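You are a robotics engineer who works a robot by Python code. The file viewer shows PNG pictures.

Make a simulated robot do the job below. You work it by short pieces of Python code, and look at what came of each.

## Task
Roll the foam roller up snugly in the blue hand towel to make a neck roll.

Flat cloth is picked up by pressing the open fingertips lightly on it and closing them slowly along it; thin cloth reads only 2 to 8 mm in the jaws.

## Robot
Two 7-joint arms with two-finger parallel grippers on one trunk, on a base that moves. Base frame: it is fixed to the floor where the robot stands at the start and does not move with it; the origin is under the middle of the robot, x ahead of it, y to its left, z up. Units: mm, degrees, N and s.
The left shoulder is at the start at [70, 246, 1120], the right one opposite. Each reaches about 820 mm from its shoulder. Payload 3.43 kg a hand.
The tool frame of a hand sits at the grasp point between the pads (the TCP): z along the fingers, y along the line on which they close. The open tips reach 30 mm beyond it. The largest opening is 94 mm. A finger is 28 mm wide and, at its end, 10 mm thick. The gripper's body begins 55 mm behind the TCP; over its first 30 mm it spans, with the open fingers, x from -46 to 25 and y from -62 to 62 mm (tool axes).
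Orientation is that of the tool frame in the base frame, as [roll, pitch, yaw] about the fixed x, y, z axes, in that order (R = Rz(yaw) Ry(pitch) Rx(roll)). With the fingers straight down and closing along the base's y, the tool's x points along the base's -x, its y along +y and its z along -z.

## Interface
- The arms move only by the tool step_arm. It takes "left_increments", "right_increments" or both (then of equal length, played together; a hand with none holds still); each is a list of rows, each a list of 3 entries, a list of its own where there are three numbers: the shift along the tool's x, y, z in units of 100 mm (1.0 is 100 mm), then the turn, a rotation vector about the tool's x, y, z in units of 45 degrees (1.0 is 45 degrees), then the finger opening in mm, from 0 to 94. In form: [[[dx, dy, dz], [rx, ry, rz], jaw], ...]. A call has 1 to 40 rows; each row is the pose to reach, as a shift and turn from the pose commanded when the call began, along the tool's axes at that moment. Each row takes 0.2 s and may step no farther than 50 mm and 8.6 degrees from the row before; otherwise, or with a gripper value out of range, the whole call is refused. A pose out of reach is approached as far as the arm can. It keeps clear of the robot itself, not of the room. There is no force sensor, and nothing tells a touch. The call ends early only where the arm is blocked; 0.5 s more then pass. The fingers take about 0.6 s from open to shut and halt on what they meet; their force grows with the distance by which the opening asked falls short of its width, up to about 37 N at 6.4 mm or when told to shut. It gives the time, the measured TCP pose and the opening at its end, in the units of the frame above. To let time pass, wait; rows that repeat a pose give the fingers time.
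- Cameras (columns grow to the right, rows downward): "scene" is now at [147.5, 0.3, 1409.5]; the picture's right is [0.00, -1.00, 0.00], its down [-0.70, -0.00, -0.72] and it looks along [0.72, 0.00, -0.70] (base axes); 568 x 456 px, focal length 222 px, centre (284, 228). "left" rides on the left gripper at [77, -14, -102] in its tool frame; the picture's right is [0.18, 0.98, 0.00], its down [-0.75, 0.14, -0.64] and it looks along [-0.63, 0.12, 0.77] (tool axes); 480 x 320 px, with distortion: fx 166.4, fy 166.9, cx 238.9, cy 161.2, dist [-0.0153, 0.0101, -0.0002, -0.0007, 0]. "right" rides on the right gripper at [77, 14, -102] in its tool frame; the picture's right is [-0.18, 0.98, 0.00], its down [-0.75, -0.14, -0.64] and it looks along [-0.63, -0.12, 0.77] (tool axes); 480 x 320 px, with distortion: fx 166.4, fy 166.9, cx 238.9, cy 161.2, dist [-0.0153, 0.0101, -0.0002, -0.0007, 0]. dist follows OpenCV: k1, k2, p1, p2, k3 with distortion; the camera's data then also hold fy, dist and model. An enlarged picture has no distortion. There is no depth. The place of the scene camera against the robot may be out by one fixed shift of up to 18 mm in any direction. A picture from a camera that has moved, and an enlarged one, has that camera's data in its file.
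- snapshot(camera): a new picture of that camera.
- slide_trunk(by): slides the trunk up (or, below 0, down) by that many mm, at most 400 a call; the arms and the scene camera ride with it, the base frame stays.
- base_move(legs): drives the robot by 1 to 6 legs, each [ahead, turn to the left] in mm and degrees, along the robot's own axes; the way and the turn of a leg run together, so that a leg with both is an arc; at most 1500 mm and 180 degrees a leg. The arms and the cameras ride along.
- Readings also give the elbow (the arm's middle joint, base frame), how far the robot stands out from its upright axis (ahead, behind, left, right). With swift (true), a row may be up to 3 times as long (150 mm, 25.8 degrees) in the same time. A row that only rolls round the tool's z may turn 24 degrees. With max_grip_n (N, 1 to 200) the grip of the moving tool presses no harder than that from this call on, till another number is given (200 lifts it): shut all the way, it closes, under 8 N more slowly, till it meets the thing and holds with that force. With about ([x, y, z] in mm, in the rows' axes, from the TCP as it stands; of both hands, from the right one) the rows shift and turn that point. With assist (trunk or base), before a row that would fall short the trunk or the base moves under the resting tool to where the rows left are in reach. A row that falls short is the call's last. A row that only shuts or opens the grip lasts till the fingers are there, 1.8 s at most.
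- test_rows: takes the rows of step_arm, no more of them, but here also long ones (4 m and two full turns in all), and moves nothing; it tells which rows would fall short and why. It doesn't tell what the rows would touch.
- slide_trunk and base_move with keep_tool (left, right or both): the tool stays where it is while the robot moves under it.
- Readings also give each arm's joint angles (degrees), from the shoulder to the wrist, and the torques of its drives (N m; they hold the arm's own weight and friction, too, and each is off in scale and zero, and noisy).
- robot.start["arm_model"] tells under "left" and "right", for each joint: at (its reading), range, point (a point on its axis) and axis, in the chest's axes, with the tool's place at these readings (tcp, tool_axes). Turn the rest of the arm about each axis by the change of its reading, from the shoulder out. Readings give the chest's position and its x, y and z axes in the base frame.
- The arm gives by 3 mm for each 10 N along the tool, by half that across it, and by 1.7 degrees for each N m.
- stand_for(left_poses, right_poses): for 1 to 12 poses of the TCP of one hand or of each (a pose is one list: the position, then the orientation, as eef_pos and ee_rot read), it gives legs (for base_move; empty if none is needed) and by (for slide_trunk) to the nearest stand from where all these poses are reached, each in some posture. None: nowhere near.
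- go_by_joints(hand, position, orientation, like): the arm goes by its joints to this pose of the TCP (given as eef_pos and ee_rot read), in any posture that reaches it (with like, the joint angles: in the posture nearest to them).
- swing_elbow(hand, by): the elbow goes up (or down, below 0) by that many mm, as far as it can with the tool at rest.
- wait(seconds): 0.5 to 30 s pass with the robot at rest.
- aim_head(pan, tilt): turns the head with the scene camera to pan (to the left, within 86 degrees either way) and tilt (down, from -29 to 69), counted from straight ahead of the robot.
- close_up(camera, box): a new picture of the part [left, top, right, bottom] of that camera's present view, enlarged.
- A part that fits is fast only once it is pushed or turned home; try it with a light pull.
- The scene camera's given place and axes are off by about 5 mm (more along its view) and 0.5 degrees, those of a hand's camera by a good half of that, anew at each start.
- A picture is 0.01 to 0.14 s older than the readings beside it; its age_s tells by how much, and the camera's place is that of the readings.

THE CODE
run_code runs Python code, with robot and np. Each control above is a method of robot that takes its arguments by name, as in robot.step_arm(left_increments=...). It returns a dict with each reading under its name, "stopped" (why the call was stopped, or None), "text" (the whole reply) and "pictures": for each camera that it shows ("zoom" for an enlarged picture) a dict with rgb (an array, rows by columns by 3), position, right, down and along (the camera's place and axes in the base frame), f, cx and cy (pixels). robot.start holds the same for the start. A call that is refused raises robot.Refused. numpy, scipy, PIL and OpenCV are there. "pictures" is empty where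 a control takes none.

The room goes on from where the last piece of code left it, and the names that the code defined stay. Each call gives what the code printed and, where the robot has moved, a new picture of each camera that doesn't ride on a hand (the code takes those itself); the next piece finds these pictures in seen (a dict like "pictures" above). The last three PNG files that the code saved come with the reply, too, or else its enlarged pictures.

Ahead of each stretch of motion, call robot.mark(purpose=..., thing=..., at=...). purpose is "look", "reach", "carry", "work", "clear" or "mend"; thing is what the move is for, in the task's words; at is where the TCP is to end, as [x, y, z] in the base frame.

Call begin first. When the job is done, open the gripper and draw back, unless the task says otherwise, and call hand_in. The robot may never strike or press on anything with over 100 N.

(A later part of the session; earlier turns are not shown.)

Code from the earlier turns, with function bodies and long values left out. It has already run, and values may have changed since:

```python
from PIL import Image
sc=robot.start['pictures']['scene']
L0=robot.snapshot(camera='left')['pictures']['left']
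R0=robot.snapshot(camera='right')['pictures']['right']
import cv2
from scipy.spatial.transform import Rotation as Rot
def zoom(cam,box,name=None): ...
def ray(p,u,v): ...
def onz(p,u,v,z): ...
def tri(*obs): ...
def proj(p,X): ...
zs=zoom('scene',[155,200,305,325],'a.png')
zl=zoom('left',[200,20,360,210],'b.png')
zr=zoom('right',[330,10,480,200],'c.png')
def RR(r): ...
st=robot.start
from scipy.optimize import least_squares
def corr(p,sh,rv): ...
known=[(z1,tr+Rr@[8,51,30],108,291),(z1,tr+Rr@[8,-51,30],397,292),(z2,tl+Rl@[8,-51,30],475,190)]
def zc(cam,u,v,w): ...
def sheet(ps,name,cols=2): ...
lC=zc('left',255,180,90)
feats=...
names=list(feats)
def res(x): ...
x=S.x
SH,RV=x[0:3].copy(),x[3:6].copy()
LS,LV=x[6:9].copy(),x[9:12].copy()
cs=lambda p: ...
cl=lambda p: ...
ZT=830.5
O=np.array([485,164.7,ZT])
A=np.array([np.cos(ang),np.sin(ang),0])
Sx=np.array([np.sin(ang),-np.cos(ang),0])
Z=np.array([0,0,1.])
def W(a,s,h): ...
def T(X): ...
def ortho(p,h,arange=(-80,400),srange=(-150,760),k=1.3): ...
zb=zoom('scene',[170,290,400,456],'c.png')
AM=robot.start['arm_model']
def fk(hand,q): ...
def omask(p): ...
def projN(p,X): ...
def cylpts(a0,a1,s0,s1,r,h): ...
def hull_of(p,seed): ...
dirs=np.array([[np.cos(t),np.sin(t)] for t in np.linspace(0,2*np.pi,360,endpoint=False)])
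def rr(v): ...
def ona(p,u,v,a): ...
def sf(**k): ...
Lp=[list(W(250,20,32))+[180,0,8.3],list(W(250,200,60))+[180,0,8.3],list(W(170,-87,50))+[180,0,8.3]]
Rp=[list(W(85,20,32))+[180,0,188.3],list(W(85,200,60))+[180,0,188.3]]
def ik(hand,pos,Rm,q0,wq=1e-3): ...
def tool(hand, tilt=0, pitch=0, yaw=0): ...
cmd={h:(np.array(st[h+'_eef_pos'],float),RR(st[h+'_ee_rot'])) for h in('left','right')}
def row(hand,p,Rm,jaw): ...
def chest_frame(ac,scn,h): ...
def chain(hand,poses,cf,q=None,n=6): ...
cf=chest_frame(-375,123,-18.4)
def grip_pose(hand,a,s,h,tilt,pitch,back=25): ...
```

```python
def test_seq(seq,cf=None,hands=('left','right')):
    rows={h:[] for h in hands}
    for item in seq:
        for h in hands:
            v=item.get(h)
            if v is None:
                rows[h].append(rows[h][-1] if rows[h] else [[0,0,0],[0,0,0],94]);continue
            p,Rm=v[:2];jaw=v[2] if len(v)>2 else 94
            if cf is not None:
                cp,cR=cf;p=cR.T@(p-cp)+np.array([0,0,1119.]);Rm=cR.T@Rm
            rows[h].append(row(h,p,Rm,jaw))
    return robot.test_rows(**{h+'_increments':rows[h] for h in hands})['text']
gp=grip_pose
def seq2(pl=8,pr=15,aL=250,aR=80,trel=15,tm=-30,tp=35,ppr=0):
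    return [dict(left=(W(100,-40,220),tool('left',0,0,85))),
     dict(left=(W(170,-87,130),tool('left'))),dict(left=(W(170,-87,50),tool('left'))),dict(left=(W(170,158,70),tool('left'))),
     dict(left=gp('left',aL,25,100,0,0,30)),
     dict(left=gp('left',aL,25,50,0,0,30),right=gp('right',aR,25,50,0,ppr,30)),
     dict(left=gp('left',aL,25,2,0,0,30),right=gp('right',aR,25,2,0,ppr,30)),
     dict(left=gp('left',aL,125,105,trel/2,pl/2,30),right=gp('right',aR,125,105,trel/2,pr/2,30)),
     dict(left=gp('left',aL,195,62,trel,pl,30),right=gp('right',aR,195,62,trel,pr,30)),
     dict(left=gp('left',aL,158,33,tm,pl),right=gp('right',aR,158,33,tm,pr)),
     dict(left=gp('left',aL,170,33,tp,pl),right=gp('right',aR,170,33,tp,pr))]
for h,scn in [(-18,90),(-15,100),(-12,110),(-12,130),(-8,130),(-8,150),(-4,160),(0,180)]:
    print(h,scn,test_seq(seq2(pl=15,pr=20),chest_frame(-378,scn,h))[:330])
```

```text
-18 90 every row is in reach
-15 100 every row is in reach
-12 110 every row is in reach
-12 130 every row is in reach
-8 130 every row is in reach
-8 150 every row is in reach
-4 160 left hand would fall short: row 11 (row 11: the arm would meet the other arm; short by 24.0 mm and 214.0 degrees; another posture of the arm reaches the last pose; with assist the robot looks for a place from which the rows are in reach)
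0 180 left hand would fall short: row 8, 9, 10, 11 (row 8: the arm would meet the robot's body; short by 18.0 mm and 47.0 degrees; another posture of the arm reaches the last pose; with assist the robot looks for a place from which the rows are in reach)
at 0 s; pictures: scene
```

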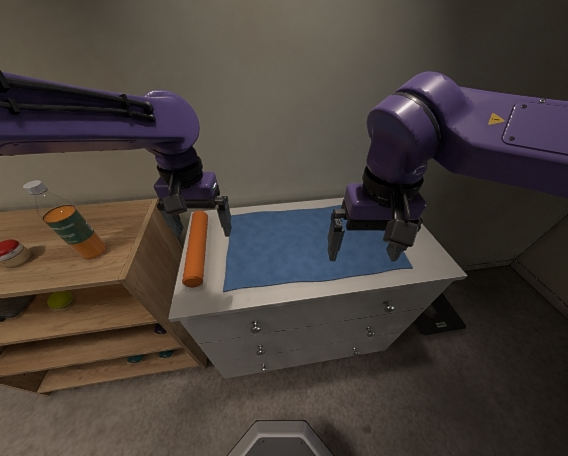

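```python
for h,scn in [(-20,100),(-18,110),(-15,110),(-12,120)]:
  cf=chest_frame(-380,scn,h)
  for kw in [dict(pl=15,pr=20,trel=35,tm=-40,tp=42),dict(pl=8,pr=15,trel=25,tm=-35,tp=38),dict(pl=20,pr=25,trel=50,tm=-40,tp=45,aL=255)]:
    print(h,scn,kw,test_seq(seq2(**kw),cf)[:150])
cf=chest_frame(-380,110,-15)
for pitch in (0,15):
  for s in (200,300,400,500,590):
    print('R',pitch,s,test_seq([dict(left=(W(100,-100,250),tool('left',0,0,170))),dict(right=gp('right',165,s,100,0,pitch)),dict(right=gp('right',165,s,35,-42,pitch)),dict(right=gp('right',165,s+30,35,40,pitch))],cf)[:150])
```

```text
-20 100 {'pl': 15, 'pr': 20, 'trel': 35, 'tm': -40, 'tp': 42} right hand would fall short: row 6, 7 (row 6: joint 2 at its end (1 is at the shoulder); short by 9.0 mm and 0.0 degrees; another posture of the arm r
-20 100 {'pl': 8, 'pr': 15, 'trel': 25, 'tm': -35, 'tp': 38} right hand would fall short: row 6, 7 (row 6: joint 2 at its end (1 is at the shoulder); short by 9.0 mm and 0.0 degrees; another posture of the arm r
-20 100 {'pl': 20, 'pr': 25, 'trel': 50, 'tm': -40, 'tp': 45, 'aL': 255} right hand would fall short: row 6, 7 (row 6: joint 2 at its end (1 is at the shoulder); short by 9.0 mm and 0.0 degrees; another posture of the arm r
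-18 110 {'pl': 15, 'pr': 20, 'trel': 35, 'tm': -40, 'tp': 42} right hand would fall short: row 6, 7 (row 6: joint 2 at its end (1 is at the shoulder); short by 6.0 mm and 0.0 degrees; another posture of the arm r
-18 110 {'pl': 8, 'pr': 15, 'trel': 25, 'tm': -35, 'tp': 38} right hand would fall short: row 6, 7 (row 6: joint 2 at its end (1 is at the shoulder); short by 6.0 mm and 0.0 degrees; another posture of the arm r
-18 110 {'pl': 20, 'pr': 25, 'trel': 50, 'tm': -40, 'tp': 45, 'aL': 255} right hand would fall short: row 6, 7 (row 6: joint 2 at its end (1 is at the shoulder); short by 6.0 mm and 0.0 degrees; another posture of the arm r
-15 110 {'pl': 15, 'pr': 20, 'trel': 35, 'tm': -40, 'tp': 42} every row is in reach
-15 110 {'pl': 8, 'pr': 15, 'trel': 25, 'tm': -35, 'tp': 38} every row is in reach
-15 110 {'pl': 20, 'pr': 25, 'trel': 50, 'tm': -40, 'tp': 45, 'aL': 255} left hand would fall short: row 9, 10 (row 9: joint 2 at its end (1 is at the shoulder); short by 15.0 mm and 4.0 degrees; another posture of the arm 
-12 120 {'pl': 15, 'pr': 20, 'trel': 35, 'tm': -40, 'tp': 42} every row is in reach
-12 120 {'pl': 8, 'pr': 15, 'trel': 25, 'tm': -35, 'tp': 38} left hand would fall short: row 11 (row 11: joint 2 at its end (1 is at the shoulder); short by 4.0 mm and 4.0 degrees; no clear posture reaches the l
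-12 120 {'pl': 20, 'pr': 25, 'trel': 50, 'tm': -40, 'tp': 45, 'aL': 255} left hand would fall short: row 9, 10 (row 9: joint 2 at its end (1 is at the shoulder); short by 23.0 mm and 9.0 degrees; another posture of the arm 
R 0 200 right hand would fall short: row 3, 4 (row 3: the arm would meet the robot's body; short by 33.0 mm and 19.0 degrees; another posture of the arm reach
R 0 300 right hand would fall short: row 4 (row 4: joint 7 at its end (1 is at the shoulder); short by 21.0 mm and 31.0 degrees; another posture of the arm re
R 0 400 right hand would fall short: row 2, 3, 4 (row 2: joint 7 at its end (1 is at the shoulder); short by 63.0 mm and 4.0 degrees; another posture of the a
R 0 500 right hand would fall short: row 2, 3, 4 (row 2: joint 7 at its end (1 is at the shoulder); short by 148.0 mm and 7.0 degrees; another posture of the 
R 0 590 right hand would fall short: row 2, 3, 4 (row 2: joint 7 at its end (1 is at the shoulder); short by 222.0 mm and 10.0 degrees; no clear posture reach
R 15 200 every row is in reach
R 15 300 right hand would fall short: row 4 (row 4: joint 7 at its end (1 is at the shoulder); short by 3.0 mm and 4.0 degrees; another posture of the arm reac
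R 15 400 right hand would fall short: row 4 (row 4: joint 7 at its end (1 is at the shoulder); short by 18.0 mm and 24.0 degrees; another posture of the arm re
R 15 500 right hand would fall short: row 2, 4 (row 2: joint 7 at its end (1 is at the shoulder); short by 49.0 mm and 3.0 degrees; another posture of the arm 
R 15 590 right hand would fall short: row 2, 3, 4 (row 2: joint 7 at its end (1 is at the shoulder); short by 166.0 mm and 10.0 degrees; another posture of the
at 0 s; pictures: scene
```

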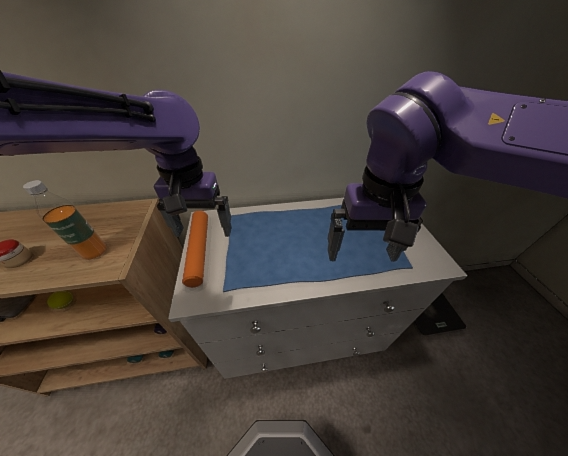

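```python
robot.mark(purpose='reach',thing='foam roller',at=[641,275,882])
r=robot.base_move(legs=[[128,-5.5]])
print(r['text'])
```

```text
t: 2.0
left_eef_pos: [626.9, 105.4, 1103.2]
left_ee_rot: [-180.0, 0.1, 174.3]
left_width: 94.0
left_joint angles: [162.2, 6.8, 19.2, 96.8, 10.5, -81.4, 44.5]
left_joint torques: [13.04, 0.59, 1.31, -9.03, 0.05, 0.24, 0.38]
left_elbow: [338.7, 247.9, 1385.9]
right_eef_pos: [506.5, -191.7, 1136.0]
right_ee_rot: [180.0, 0.1, 174.2]
right_width: 94.0
right_joint angles: [149.0, 41.9, 60.2, 112.0, 98.4, 108.2, -156.4]
right_joint torques: [9.52, -0.4, 6.38, -3.9, 0.0, -0.03, 0.21]
right_elbow: [286.7, -442.8, 1312.3]
trunk travel left (down, up): [-700.0, 140.0]
robot x, y, heading: [124.7, -6.1, -5.7]
stands out: [547.0, 272.0, 333.0, 495.0]
chest position: [126.1, -5.3, 1119.7]
chest axes: [[0.995, -0.0997, 0.0008], [0.0997, 0.995, -0.0002], [-0.0008, 0.0003, 1.0]]
head pan, tilt: [0.2, 44.3]
at 2 s; pictures: scene
```

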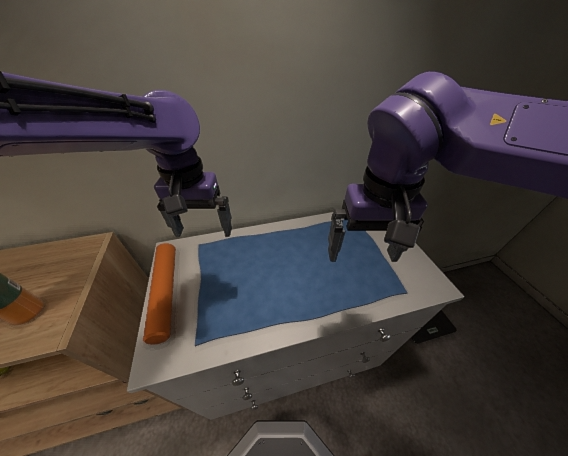

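```python
def basis(p): return np.c_[p['right'],p['down'],p['along']]
CAL={'scene':np.r_[basis(sc).T@SH,basis(sc).T@RV],'left':np.r_[basis(L0).T@LS,basis(L0).T@LV],'right':np.r_[basis(R0).T@x[12:15],basis(R0).T@x[15:18]]}
def C(p,cam,cal=None):
    c=CAL[cam] if cal is None else cal;B=basis(p);return corr(p,B@c[:3],B@c[3:])
def snap(cam): return robot.snapshot(camera=cam)['pictures'][cam]
S1,L1,R1=snap('scene'),snap('left'),snap('right')
PT={n:x[18+3*i:21+3*i].copy() for i,n in enumerate(names)}
PT['towFL']=np.array([818,212,834.5]);PT['towFR']=np.array([905,-378,834.5]);PT['tabFR']=np.array([980,-510,830.5])
tiles=[];Z1={}
for cam,P in (('scene',S1),('left',L1),('right',R1)):
    for n in ('towNL','towNR','towFL','tabNL','tabNR','tabFL'):
        u,v=proj(C(P,cam),PT[n]);Hh,Ww=P['rgb'].shape[:2]
        if not(5<u<Ww-5 and 5<v<Hh-5): continue
        zz=zc(cam,u,v,96 if cam=='scene' else 84);uu,vv=proj(C(zz,cam),PT[n])
        x0_,y0_=int(uu)-30,int(vv)-30
        im=cv2.copyMakeBorder(zz['rgb'],60,60,60,60,0)[y0_+60:y0_+120,x0_+60:x0_+120]
        im=np.ascontiguousarray(np.clip(cv2.resize(im,(240,240),interpolation=cv2.INTER_CUBIC)*1.4,0,255).astype('u1'))
        cv2.putText(im,f'{len(tiles)} {cam} {n}',(2,14),0,.5,(255,255,0),1);cv2.drawMarker(im,(120,120),(0,255,0),cv2.MARKER_CROSS,7,1)
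        Z1[len(tiles)]=(cam,n,zz,x0_,y0_);tiles.append(im)
sheet(tiles,'a.png',5)
sheet([L1,R1],'b.png')
```

```text
at 2 s; pictures: a.png, b.png
```

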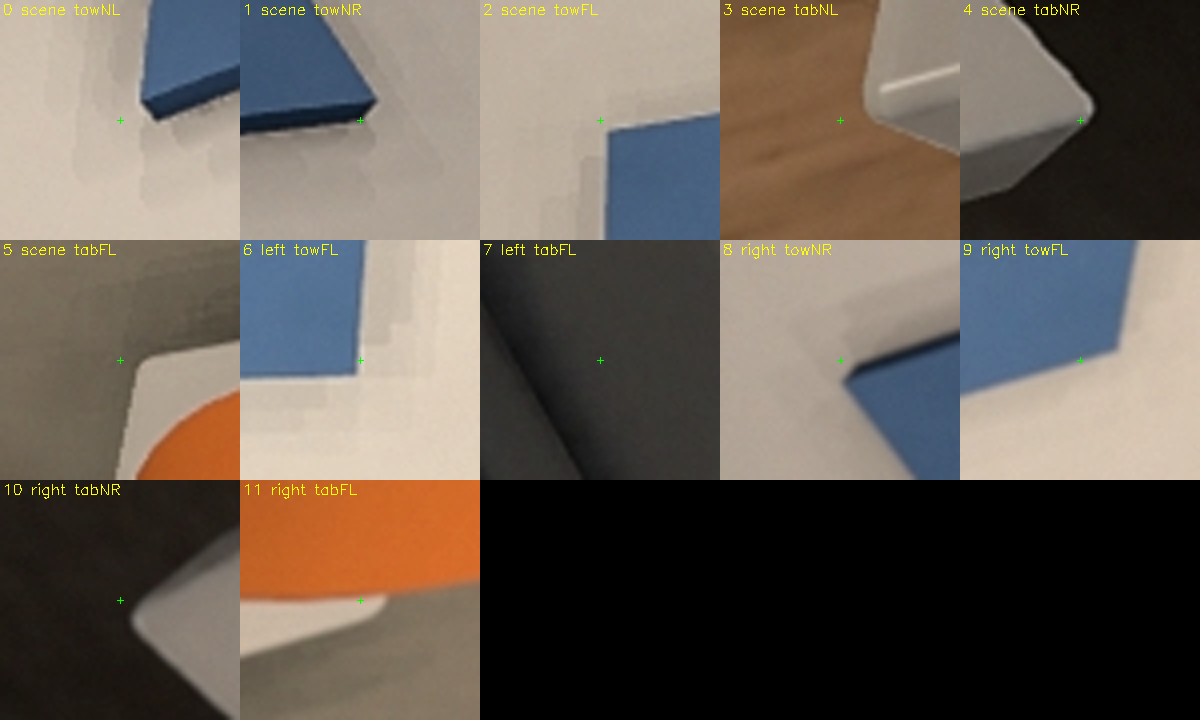

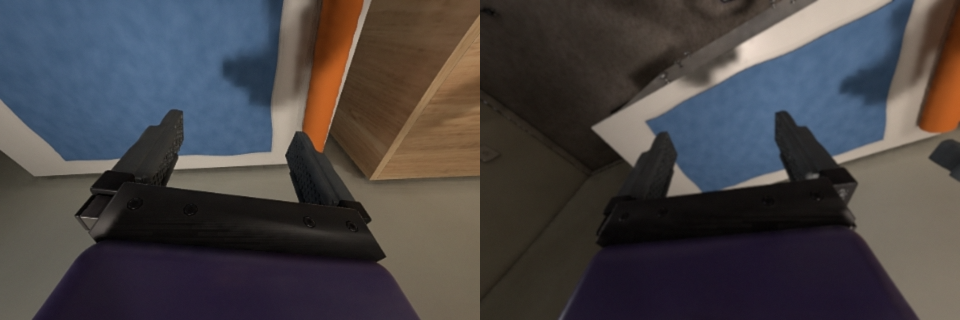

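```python
cn={'s':'scene','l':'left','r':'right'}
OBS=[(cn[k],0,p,n,u,v,1.5 if n!='rollN' else 3) for n in feats for k,p,u,v in feats[n]]
OBS+=[('left',0,lC,'towFL',137,185,1.5)]
def addtile(ZZ,i,X,Y,setid,cols=5,sig=1.2):
    cam,n,zz,x0_,y0_=ZZ[i];OBS.append((cam,setid,zz,n,x0_+(X-240*(i%cols))/4,y0_+(Y-240*(i//cols))/4,sig))
for i,X,Y in [(0,141,101),(1,377,100),(2,608,132),(3,865,98),(4,1095,107),(5,140,358),(6,357,374),(8,843,382),(9,1118,349),(10,130,620)]: addtile(Z1,i,X,Y,1)
TABH={'towNL':4,'towNR':4,'towFL':4,'tabNL':-1,'tabNR':-1,'tabFL':-1}
def BA(verbose=True):
    global ZTfit
    nm=sorted({o[3] for o in OBS});sets=sorted({(o[0],o[1]) for o in OBS});cams=['scene','left','right']
    def un(v): return {c:v[6*i:6*i+6] for i,c in enumerate(cams)},{s:v[18+6*i:24+6*i] for i,s in enumerate(sets)},{n:v[18+6*len(sets)+3*i:21+6*len(sets)+3*i] for i,n in enumerate(nm)},v[-1]
    def f(v):
        c,sn,P,zt=un(v);r=[c['scene']/[10,10,10,.35,.35,.35],c['left']/[1.7,1.7,2.5,.25,.25,.25],c['right']/[1.7,1.7,2.5,.25,.25,.25]]
        r+=[sn[s]/[1,1,1,.08,.08,.08] for s in sets]
        for cam,sid,p,n,u,vv,sg in OBS: r.append((proj(C(p,cam,c[cam]+sn[(cam,sid)]),P[n])-[u,vv])/sg)
        for p,X,u,vv in known: r.append((proj(C(p,'scene',c['scene']),X)-[u,vv])/6)
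        r.append([(P[n][2]-zt-h)/.7 for n,h in TABH.items() if n in P])
        return np.concatenate(r)
    v0=np.r_[CAL['scene'],CAL['left'],CAL['right'],np.zeros(6*len(sets)),np.concatenate([PT[n] for n in nm]),ZT]
    s=least_squares(f,v0);c,sn,P,zt=un(s.x);sd=np.sqrt(np.diag(np.linalg.inv(s.jac.T@s.jac)))
    for k in cams: CAL[k]=c[k].copy()
    PT.update({n:P[n].copy() for n in P});ZTfit=zt
    if verbose:
        print('cost',s.cost.round(1),'n',len(s.fun)-len(v0),'ZT',zt.round(1),sd[-1].round(1));print({k:v.round(1).tolist() for k,v in c.items()})
        for n in nm: print(n,P[n].round(1),T(P[n]).round(1))
    return sn
np.set_printoptions(suppress=True)
sn=BA()
zs1=zoom('scene',[125,230,275,350],'a.png')
obs=[(C(zs,'scene',CAL['scene']+sn['scene',0]),hull_of(zs,(160,180))),(C(zl,'left',CAL['left']+sn['left',0]),hull_of(zl,(230,200))),(C(zr,'right',CAL['right']+sn['right',0]),hull_of(zr,(370,200))),(C(zs1,'scene',CAL['scene']+sn['scene',1]),hull_of(zs1,(130,240)))]
sup=[(P@dirs.T).max(0)+.5 for p,P in obs]
F=least_squares(rr,[25,320,-81,-97,29,29],loss='soft_l1');print(F.x.round(1),np.abs(rr(F.x)).mean())
print(T(r['chest position']))
```

```text
cost 9.9 n 43 ZT 827.4 3.3
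{'scene': [12.0, -10.0, 3.8, -0.2, 0.0, 0.0], 'left': [-0.1, 0.8, 2.2, -0.1, 0.2, -0.2], 'right': [-0.5, 1.3, -2.1, -0.1, -0.2, 0.1]}
rollN [499.2 251.1 856.1] [ 26.5 -83.5  25.6]
shelf [481.  411.2 903.1] [  31.6 -244.5   72.6]
tabFL [846.1 366.3 826.4] [ 386.4 -147.4   -4.1]
tabNL [409.8 296.6 826. ] [ -55.3 -141.4   -4.5]
tabNR [ 546.5 -576.3  826.4] [-46.2 742.1  -4.1]
towFL [819.  214.4 831.6] [337.7  -1.    1.1]
towNL [486.1 166.1 831.6] [ 1.3 -1.3  1.1]
towNR [ 571.3 -418.6  831.3] [  1.2 589.7   0.8]
[ 25.3 319.9 -82.5 -95.8  28.1  27. ] 0.48633737392291815
[-379.68135987  116.4099436   289.2       ]
at 2 s; pictures: a.png
```

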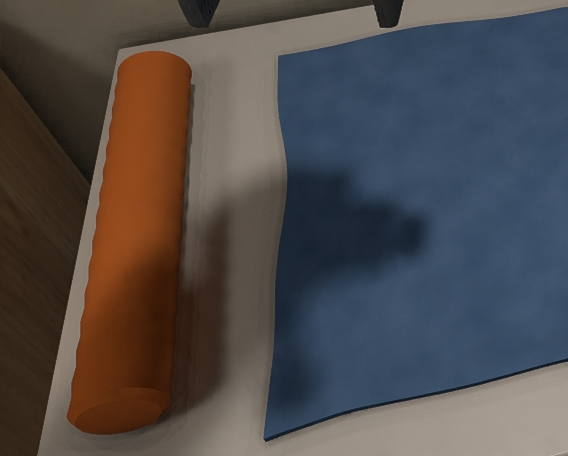

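```python
ZT=828.5;O[2]=ZT
last=r
cmd={h:(np.array(r[h+'_eef_pos'],float),RR(r[h+'_ee_rot'])) for h in('left','right')}
JAW={'left':94.,'right':94.}
from scipy.interpolate import PchipInterpolator
def report(r):
    for h in('left','right'):
        p=np.array(r[h+'_eef_pos']);Rm=RR(r[h+'_ee_rot']);tip=T(p+30*Rm[:,2])
        print(h,'tcp',T(p).round(1),'tip',tip.round(1),'err',(T(p)-T(cmd[h][0])).round(1),'rot err',np.round([Rot.from_matrix(Rm@cmd[h][1].T).as_rotvec(degrees=True)@k for k in (A,Sx,Z)],1),'w',r[h+'_width'],'q',np.round(r[h+'_joint angles']).tolist(),'tau',r[h+'_joint torques'])
    print('t',r['t'],'stopped',r['stopped'],'chest z',r['chest position'][2])
def rows_of(P): return {h+'_increments':[row(h,*q) for q in P[h]] for h in P}
def check(P):
    for h in P:
        prev=cmd[h];m=[0,0]
        for q in P[h]:
            m=[max(m[0],np.linalg.norm(q[0]-prev[0])),max(m[1],np.degrees(Rot.from_matrix(q[1]@prev[1].T).magnitude()))];prev=q
        print(h,len(P[h]),'rows, max step',np.round(m,1))
    t=robot.test_rows(**rows_of(P))['text'];print(t);return t.startswith('every')
def run(P,free=0.,quiet=False,**kw):
    global last
    r=robot.step_arm(**rows_of(P),**kw);last=r
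    for h in P: cmd[h]=(P[h][-1][0].copy(),P[h][-1][1].copy());JAW[h]=P[h][-1][2]
    if not quiet or r['stopped']: report(r)
    extra=[l for l in r['text'].split('\n') if not l.startswith(('t:','left_','right_','trunk travel','robot x','stands out','chest','head'))]
    if extra: print(extra)
    if r['stopped']:
        for h in P: cmd[h]=(np.array(r[h+'_eef_pos'],float),RR(r[h+'_ee_rot']))
        raise RuntimeError('stopped '+str(r['stopped']))
    for h in P:
        if free:
            p,Rm=cmd[h];e=Rot.from_matrix(RR(r[h+'_ee_rot'])@Rm.T).as_rotvec()
            cmd[h]=(p+free*(np.array(r[h+'_eef_pos'])-p),Rot.from_rotvec(free*e).as_matrix()@Rm)
    return r
def state(h):
    # tip-centre (a,s,h), tilt, pitch, yaw, jaw of the commanded pose (yaw applied last)
    p,Rm=cmd[h];B=np.c_[Sx,A,Z];M=B.T@(Rm@tool(h).T)@B
    e=Rot.from_matrix(M).as_euler('xyz',degrees=True)
    return np.r_[T(p+30*Rm[:,2]),e[1],e[0],e[2],JAW[h]]
def pose(h,v):
    Rm=tool(h,v[3],v[4],v[5]);return W(*v[:3])-30*Rm[:,2],Rm,float(np.clip(v[6],0,94))
def spline(h,keys,start=None):
    # keys: list of (row number, state); smooth monotone interpolation from the commanded state
    ks=[(0,state(h) if start is None else start)]+[(k,np.array(v,float)) for k,v in keys]
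    t=[k for k,_ in ks];V=np.array([v for _,v in ks])
    f=PchipInterpolator([-1.5]+t+[t[-1]+1.5],np.r_[V[:1],V,V[-1:]]) if False else PchipInterpolator(t,V)
    return [pose(h,f(i)) for i in range(1,t[-1]+1)]
print(state('left').round(1),state('right').round(1))
s0=state('left')
P={'left':spline('left',[(2,s0+[0,-4,-2,0,0,-11,0]),(12,[165,-50,175,0,0,s0[5]-93,94]),(20,[172,-88,105,0,0,9,88]),(21,[172,-89,100,0,0,2.6,88])])}
check(P)
```

```text
[131.9  79.2 244.7   0.   -0.1 166.   94. ] [-30.1 355.8 277.5   0.    0.1 -14.1  94. ]
left 21 rows, max step [18.9  8.8]
every row is in reach
at 2 s; pictures: scene
```

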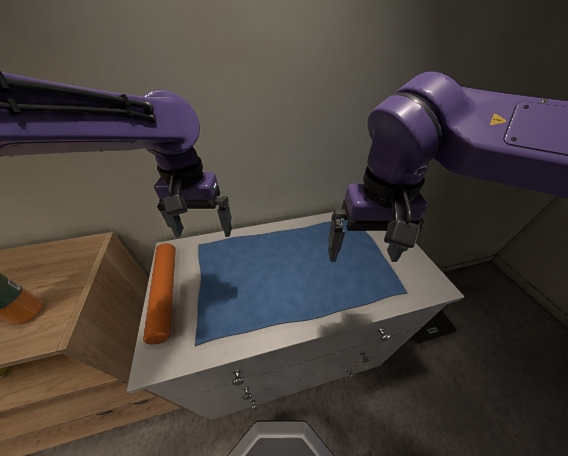

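```python
P={'left':spline('left',[(2,s0+[0,-4,-2,0,0,-11,0]),(12,[165,-50,175,0,0,s0[5]-91,94]),(20,[172,-88,105,0,0,11,88]),(22,[172,-89,95,0,0,2.6,88])])}
if check(P):
    robot.mark(purpose='reach',thing='foam roller',at=W(172,-89,44).round().tolist())
    r=run(P,free=.5)
    L2=snap('left');Image.fromarray(L2['rgb']).resize((960,640),Image.LANCZOS).save('a.png')
```

```text
left 22 rows, max step [18.9  8.9]
every row is in reach
Traceback (most recent call last):
  File "code19", line 5, in <module>
    r=run(P,free=.5)
  File "code18", line 22, in run
    r=robot.step_arm(**rows_of(P),**kw);last=r
Refused: row 14 steps farther than a row can; nothing moved
at 2 s; pictures: scene
```

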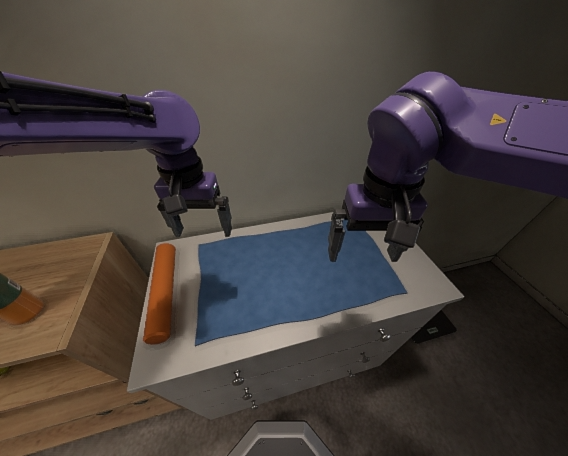

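```python
def check(P):
    ok=True
    for h in P:
        prev=cmd[h];m=[0,0]
        for q in P[h]:
            m=[max(m[0],np.linalg.norm(q[0]-prev[0])),max(m[1],np.degrees(Rot.from_matrix(q[1]@prev[1].T).magnitude()))];prev=q
        print(h,len(P[h]),'rows, max step',np.round(m,1));ok&=m[0]<50 and m[1]<8.55
    t=robot.test_rows(**rows_of(P))['text'];print(t);return ok and t.startswith('every')
def ramp(n,e=2):
    v=np.minimum(1,np.minimum(np.arange(1,n+1),np.arange(n,0,-1))/(e+.5));return np.cumsum(v)/v.sum()
pos=PchipInterpolator([0,.55,1],[s0[:3],[165,-55,185],[172,-89,95]])
P={'left':[pose('left',np.r_[pos(u),s0[3]*(1-u),s0[4]*(1-u),s0[5]+(2.6-s0[5])*u,94-6*u]) for u in ramp(22)]}
if check(P):
    robot.mark(purpose='reach',thing='foam roller',at=W(172,-89,44).round().tolist())
    r=run(P,free=.5)
    L2=snap('left');Image.fromarray(L2['rgb']).resize((960,640),Image.LANCZOS).save('a.png')
```

```text
left 22 rows, max step [16.5  8. ]
every row is in reach
left tcp [173.9 -89.4 125.2] tip [173.9 -89.5  95.2] err [ 1.9 -0.4  0.2] rot err [ 0.2 -0.1 -0. ] w 88.1 q [138.0, 59.0, 36.0, 106.0, -45.0, -88.0, -104.0] tau [12.64, -6.23, 7.67, -4.37, -0.04, 0.2, 0.33]
right tcp [-28.6 356.2 308.7] tip [-28.6 356.2 278.7] err [1.6 0.4 1.2] rot err [ 0.  -0.1 -0.1] w 94.0 q [149.0, 42.0, 60.0, 112.0, 98.0, 108.0, -156.0] tau [9.14, -1.29, 6.69, -4.01, 0.08, -0.02, 0.17]
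t 6.8 stopped None chest z 1119.8
["left joints allow a turn about the tool's z of: [70.0, -350.0]"]
at 7 s; pictures: scene, a.png
```

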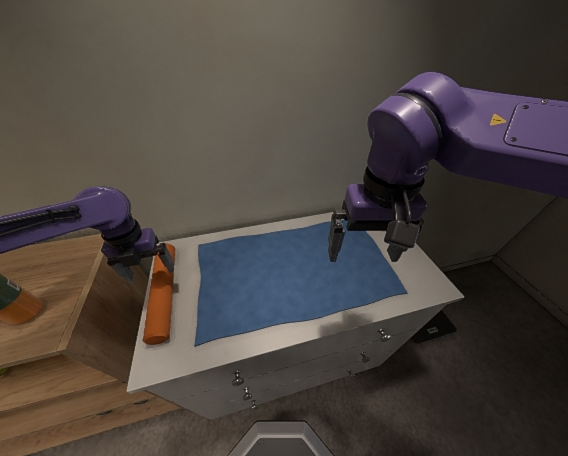

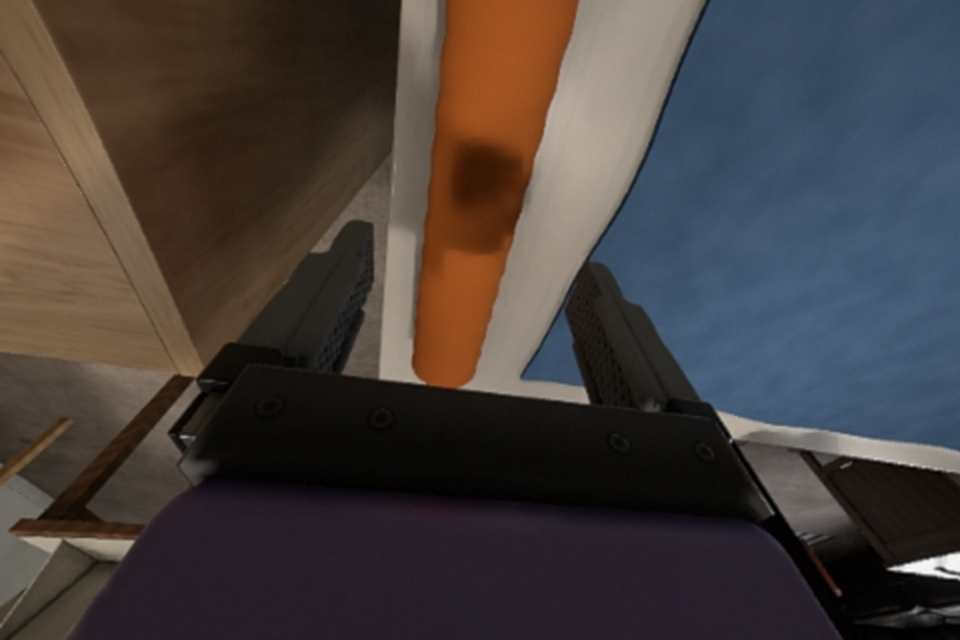

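```python
def tilesfor(items,name='a.png'):
    tiles=[];ZZ={}
    for cam,P,n in items:
        u,v=proj(C(P,cam),PT[n]);Hh,Ww=P['rgb'].shape[:2]
        if not(5<u<Ww-5 and 5<v<Hh-5): continue
        zz=zc(cam,u,v,96 if cam=='scene' else 84);uu,vv=proj(C(zz,cam),PT[n])
        x0_,y0_=int(uu)-30,int(vv)-30
        im=cv2.copyMakeBorder(zz['rgb'],60,60,60,60,0)[y0_+60:y0_+120,x0_+60:x0_+120]
        im=np.ascontiguousarray(np.clip(cv2.resize(im,(240,240),interpolation=cv2.INTER_CUBIC)*1.4,0,255).astype('u1'))
        cv2.putText(im,f'{len(tiles)} {cam} {n}',(2,14),0,.5,(255,255,0),1);cv2.drawMarker(im,(120,120),(0,255,0),cv2.MARKER_CROSS,7,1)
        ZZ[len(tiles)]=(cam,n,zz,x0_,y0_);tiles.append(im)
    sheet(tiles,name,5);return ZZ
Z2=tilesfor([('left',L2,'towNL'),('left',L2,'shelf'),('left',L2,'towNR')])
zl2=zoom('left',[130,0,400,200])
im=zl2['rgb'].copy();q=C(zl2,'left')
pts=projN(q,cylpts(25.3,319.9,-82.5,-95.8,28.1,29));hl=cv2.convexHull(pts.astype('f4'))
im=cv2.resize(im,None,fx=2,fy=2,interpolation=cv2.INTER_CUBIC);cv2.polylines(im,[(hl*2).astype('i4')],True,(0,255,0),1)
Image.fromarray(im).save('b.png')
```

```text
at 7 s; pictures: a.png, b.png
```

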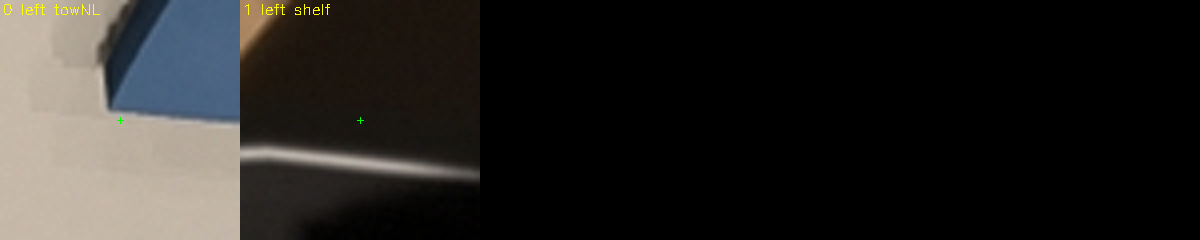

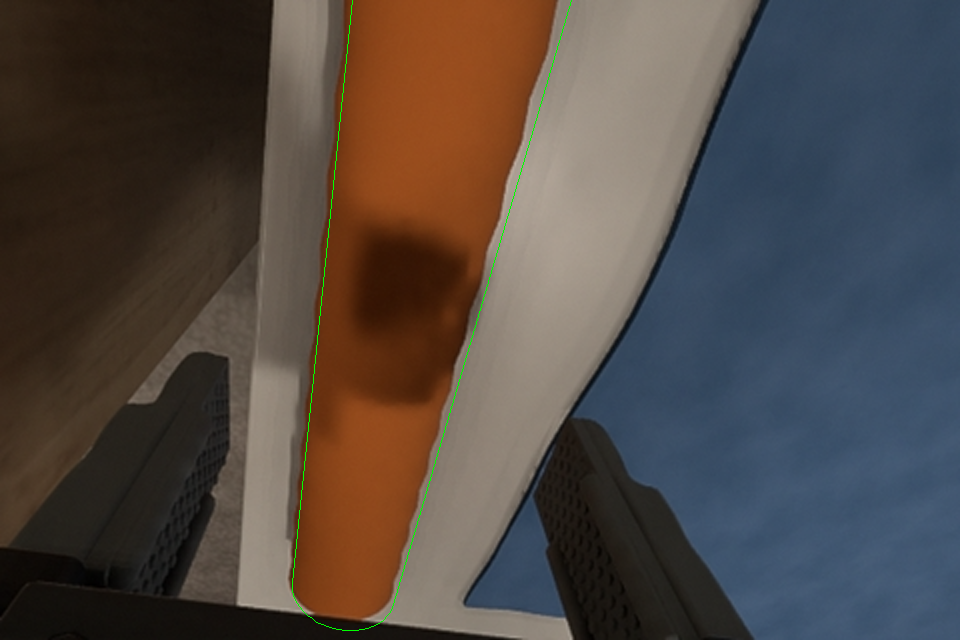

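```python
addtile(Z2,0,111,109,2)
sn=BA()
obs=[(C(zs,'scene',CAL['scene']+sn['scene',0]),hull_of(zs,(160,180))),(C(zl,'left',CAL['left']+sn['left',0]),hull_of(zl,(230,200))),(C(zr,'right',CAL['right']+sn['right',0]),hull_of(zr,(370,200))),(C(zs1,'scene',CAL['scene']+sn['scene',1]),hull_of(zs1,(130,240)))]
sup=[(P@dirs.T).max(0)+.5 for p,P in obs]
F=least_squares(rr,[25,320,-81,-97,29,29],loss='soft_l1');print(F.x.round(1),np.abs(rr(F.x)).mean())
q=C(zl2,'left',CAL['left']+sn['left',2])
for uv in [(345,10,555,10),(322,250,487,250),(294,560,404,560)]:
    p1=T(onz(q,uv[0]/2,uv[1]/2,ZT+F.x[5]));p2=T(onz(q,uv[2]/2,uv[3]/2,ZT+F.x[5]));print(p1.round(1),p2.round(1),((p1+p2)/2).round(1))
```

```text
cost 10.0 n 45 ZT 826.7 2.2
{'scene': [11.9, -10.0, 3.4, -0.2, -0.0, 0.0], 'left': [0.1, 0.9, 2.3, -0.1, 0.2, -0.2], 'right': [-0.5, 1.3, -2.0, -0.1, -0.2, 0.1]}
rollN [499.4 251.8 855.5] [ 26.9 -84.1  27. ]
shelf [481.1 412.1 902.6] [  31.9 -245.4   74.1]
tabFL [846.9 367.3 825.7] [ 387.4 -148.2   -2.8]
tabNL [409.9 297.4 825.4] [ -55.1 -142.2   -3.1]
tabNR [ 546.7 -576.8  825.7] [-45.9 742.6  -2.8]
towFL [819.8 215.1 830.9] [338.5  -1.6   2.4]
towNL [486.3 166.7 830.9] [ 1.6 -1.8  2.4]
towNR [ 571.7 -419.   830.6] [  1.5 590.1   2.1]
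[ 25.6 320.7 -83.1 -96.5  28.1  28.4] 0.48561288637750943
[ 255.8 -122.5   28.4] [269.1 -67.6  28.4] [262.5 -95.1  28.4]
[ 195.4 -119.7   28.4] [208.7 -65.   28.4] [202.1 -92.3  28.4]
[  44.3 -111.7   28.4] [ 58.  -56.   28.4] [ 51.2 -83.9  28.4]
at 7 s; pictures: none, as the robot has not moved
```

```python
ZT=827.5;O[2]=ZT
g=[173.2,-90.5,15,0,0,2.7,84]
P={'left':spline('left',[(2,[173,-90.3,68,0,0,2.7,86]),(4,[173.2,-90.5,24,0,0,2.7,82]),(5,g[:6]+[80]),(6,g[:6]+[70]),(7,g[:6]+[60]),(8,g[:6]+[45]),(9,g[:6]+[40])])}
if check(P):
    r=run(P,max_grip_n=12)
    zoom('scene',[100,200,300,360],'a.png')
    L3=snap('left');Image.fromarray(L3['rgb']).resize((960,640),Image.LANCZOS).save('b.png')
```

```text
left 9 rows, max step [23.2  0.1]
every row is in reach
left tcp [173.4 -90.4  44.9] tip [173.3 -90.4  14.9] err [ 0.2  0.1 -0.1] rot err [-0.  -0.1  0.1] w 57.4 q [127.0, 58.0, 35.0, 105.0, -55.0, -76.0, -108.0] tau [13.24, -5.42, 7.18, -3.89, -0.12, 0.24, 0.39]
right tcp [-28.8 356.2 309.7] tip [-28.8 356.2 279.7] err [1.4 0.4 1.2] rot err [ 0.  -0.1 -0.1] w 94.0 q [149.0, 42.0, 60.0, 112.0, 98.0, 108.0, -157.0] tau [9.26, -0.89, 6.13, -4.37, 0.1, -0.01, 0.18]
t 10.2 stopped None chest z 1119.5
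["left joints allow a turn about the tool's z of: [70.0, -360.0]"]
at 10 s; pictures: scene, a.png, b.png
```

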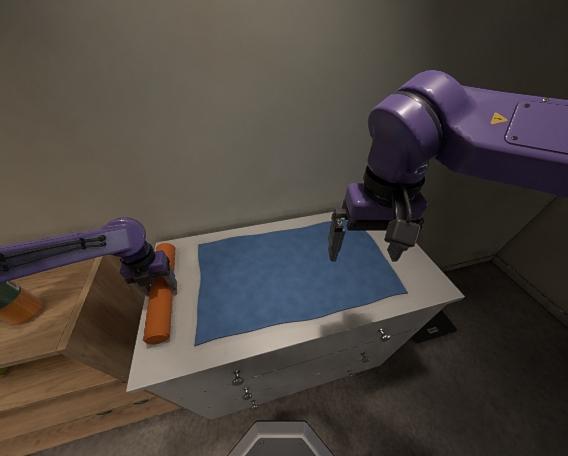

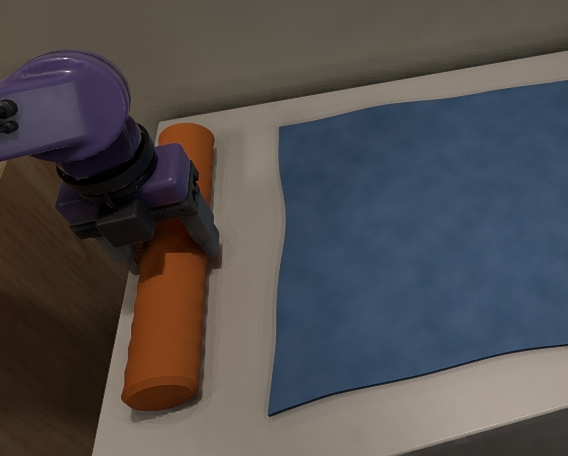

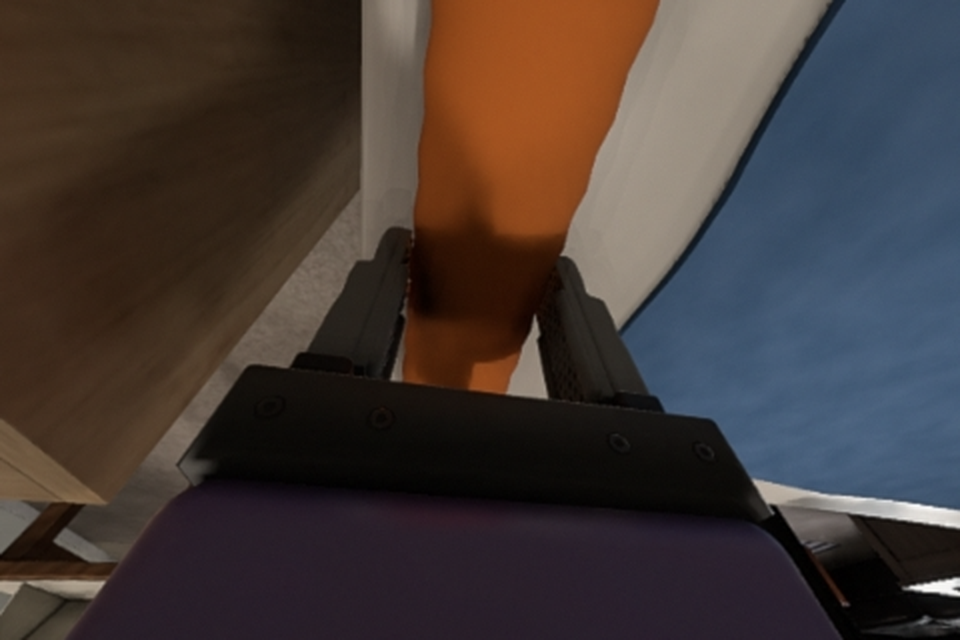

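```python
ze=zoom('left',[320,40,440,140],'c.png')
P={'left':spline('left',[(1,[173,-88,24,0,0,2.7,40]),(3,[172,-45,52,0,0,2.2,40]),(6,[169.5,80,58,0,0,0.8,40]),(9,[167.5,152,36,0,0,0,40]),(11,[167.5,157,21,0,0,0,40]),(12,[167.5,157,19,0,0,0,40])])}
if check(P):
    robot.mark(purpose='carry',thing='foam roller',at=W(167.5,157,49).round().tolist())
    r=run(P)
    zp=zoom('scene',[180,210,360,354],'a.png')
    L4=snap('left');Image.fromarray(L4['rgb']).resize((960,640),Image.LANCZOS).save('b.png')
```

```text
left 12 rows, max step [47.3  0.5]
every row is in reach
left tcp [167.  159.1  49.9] tip [167.  159.1  19.9] err [-0.5  2.1  0.9] rot err [-0.  -0.  -0.3] w 57.4 q [114.0, 18.0, 49.0, 86.0, -42.0, -72.0, -94.0] tau [16.51, 0.19, 5.45, -5.17, -0.1, 0.3, 0.29]
right tcp [-28.7 356.4 309.7] tip [-28.7 356.4 279.7] err [1.4 0.6 1.2] rot err [ 0.  -0.1 -0.1] w 94.0 q [149.0, 42.0, 60.0, 112.0, 98.0, 108.0, -156.0] tau [9.01, -0.71, 6.36, -4.07, 0.1, -0.04, 0.13]
t 12.9 stopped None chest z 1120.7
["left joints allow a turn about the tool's z of: [90.0, -230.0]"]
at 13 s; pictures: scene, c.png, a.png, b.png
```

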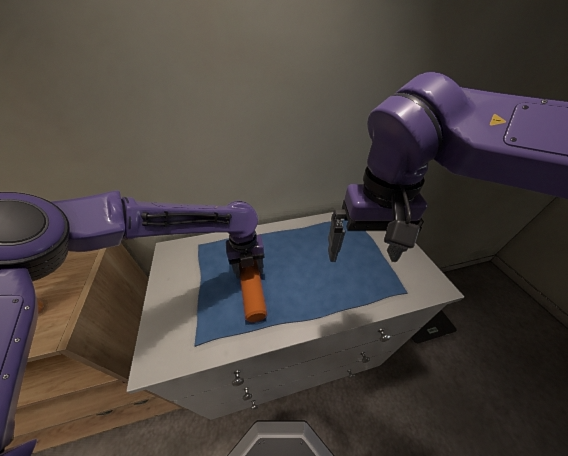

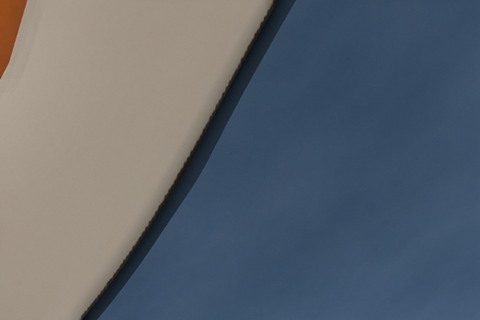

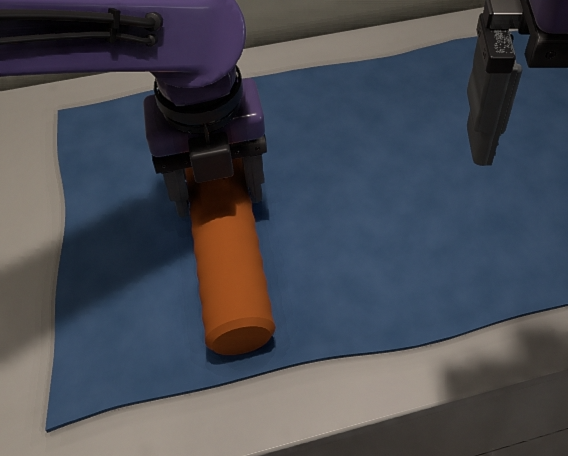

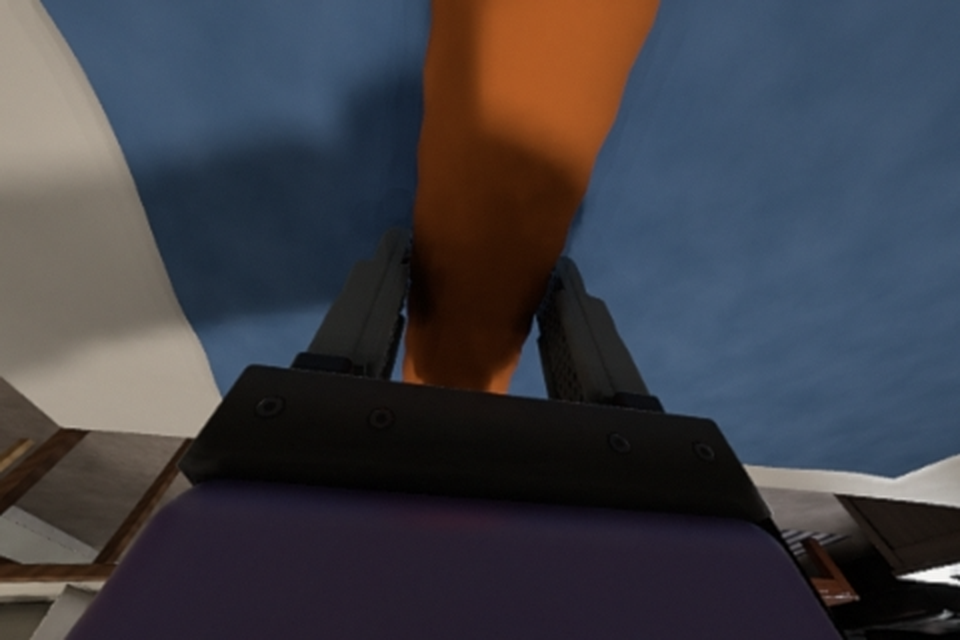

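```python
PL=spline('left',[(1,[167.5,157,18.5,0,0,0,62]),(2,[167.5,157,18.5,0,0,0,72]),(3,[167.5,157,22,0,0,0,80]),(4,[168,157,48,0,0,0,80]),(6,[185,140,92,0,0,0,76]),(9,[238,60,88,0,0,0,52]),(12,[255,30,50,0,0,0,42]),(18,[255,29,32,0,0,0,42])])
sR=state('right')
PR=spline('right',[(3,sR+[2,-14,-6,0,0,.5,0]),(9,[30,200,175,0,0,-6,70]),(14,[74,50,85,0,0,-.5,45]),(17,[80,29,37,0,0,0,42]),(18,[80,29,32,0,0,0,42])])
P={'left':PL,'right':PR}
if check(P):
    robot.mark(purpose='reach',thing='blue hand towel',at=W(255,29,32).round().tolist())
    r=run(P,free=.4)
    zp=zoom('scene',[160,210,340,354],'a.png')
    L5=snap('left');Image.fromarray(L5['rgb']).resize((960,640),Image.LANCZOS).save('b.png')
    R5=snap('right');Image.fromarray(R5['rgb']).resize((960,640),Image.LANCZOS).save('c.png')
```

```text
left 18 rows, max step [38.8  0. ]
right 18 rows, max step [41.7  1.6]
every row is in reach
left tcp [256.5  28.8  60.6] tip [256.4  28.9  30.6] err [ 1.5 -0.2 -1.4] rot err [-0.1 -0.2 -0.2] w 44.6 q [111.0, 33.0, 49.0, 77.0, -42.0, -80.0, -111.0] tau [18.02, -2.43, 6.83, -5.35, -0.01, 0.2, 0.36]
right tcp [81.1 30.3 63.2] tip [81.  30.4 33.2] err [1.1 1.3 1.2] rot err [-0.1 -0.2  0.1] w 42.0 q [106.0, -23.0, 64.0, 61.0, 95.0, 85.0, -143.0] tau [13.04, 4.93, 6.31, -2.43, 0.07, 0.02, 0.2]
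t 17.3 stopped None chest z 1119.6
["left joints allow a turn about the tool's z of: [70.0, -340.0]", "right joints allow a turn about the tool's z of: [0.0, -30.0]"]
at 17 s; pictures: scene, a.png, b.png, c.png
```

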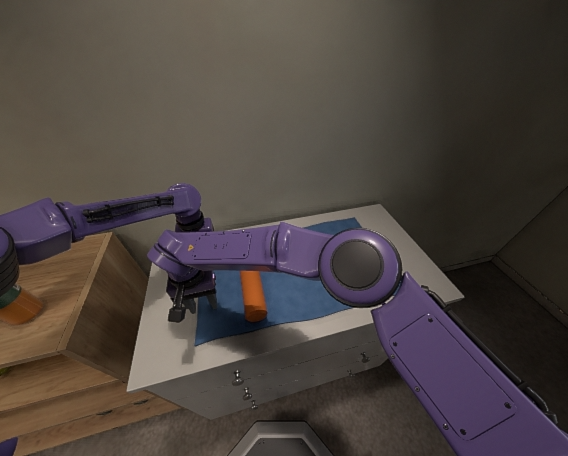

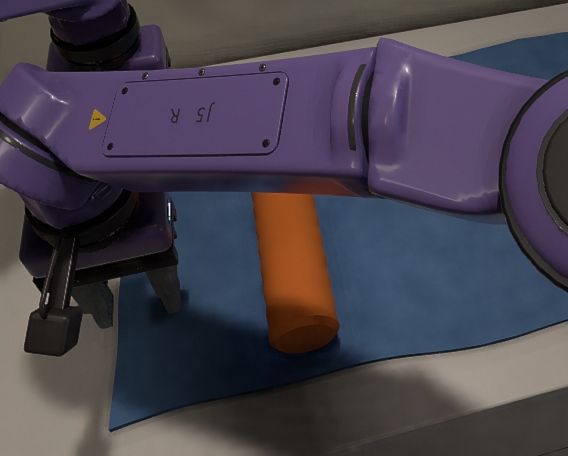

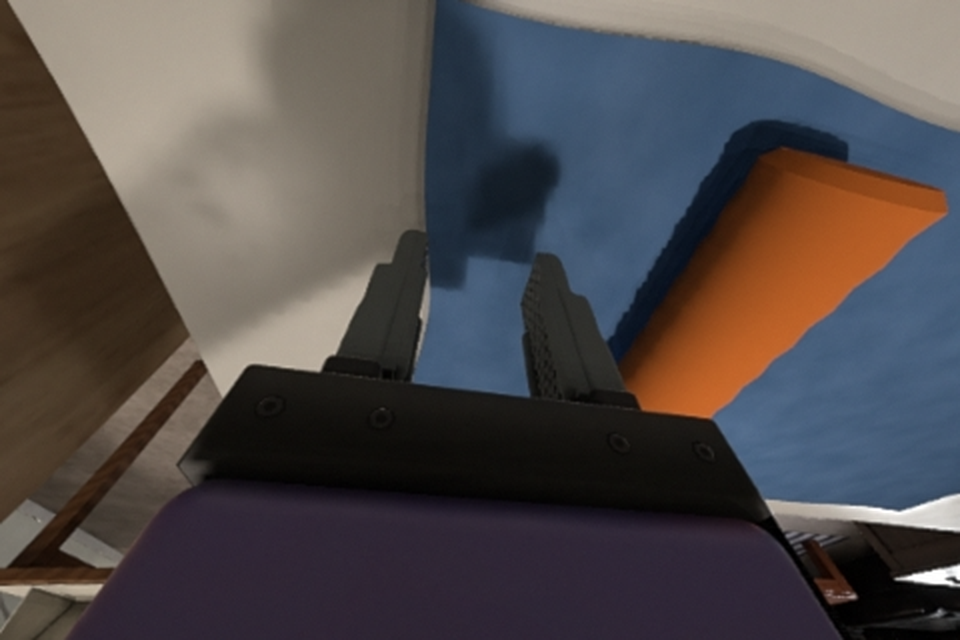

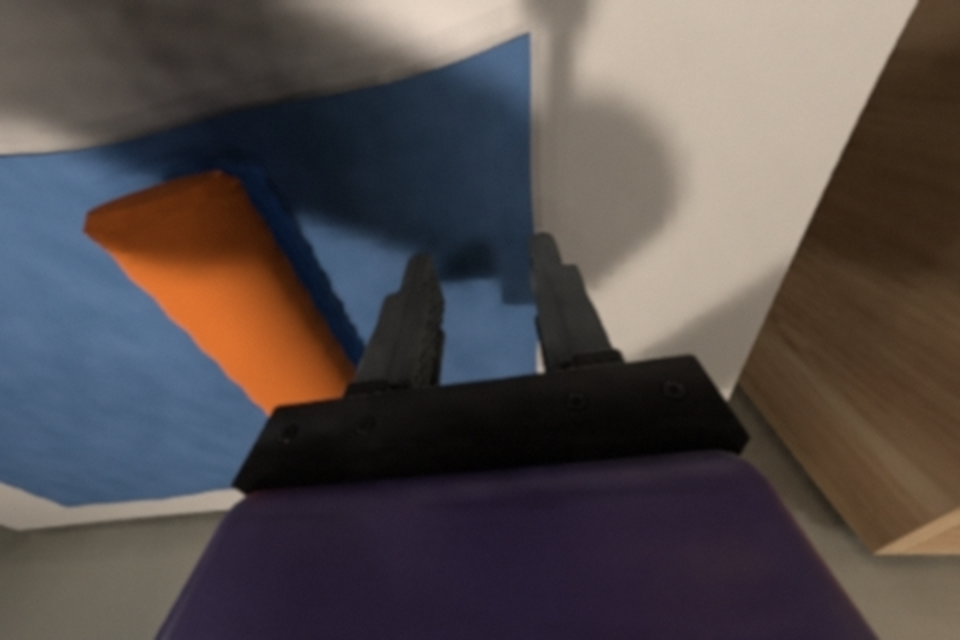

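```python
Z3=tilesfor([('right',R5,'towNL'),('left',L5,'towFL'),('right',R5,'tabFL'),('left',L5,'tabNL')])
Image.fromarray(ortho(C(R5,'right'),4,(-20,200),(-40,240),3)).save('b.png')
Image.fromarray(ortho(C(L5,'left'),4,(140,360),(-40,240),3)).save('c.png')
```

```text
at 17 s; pictures: a.png, b.png, c.png
```

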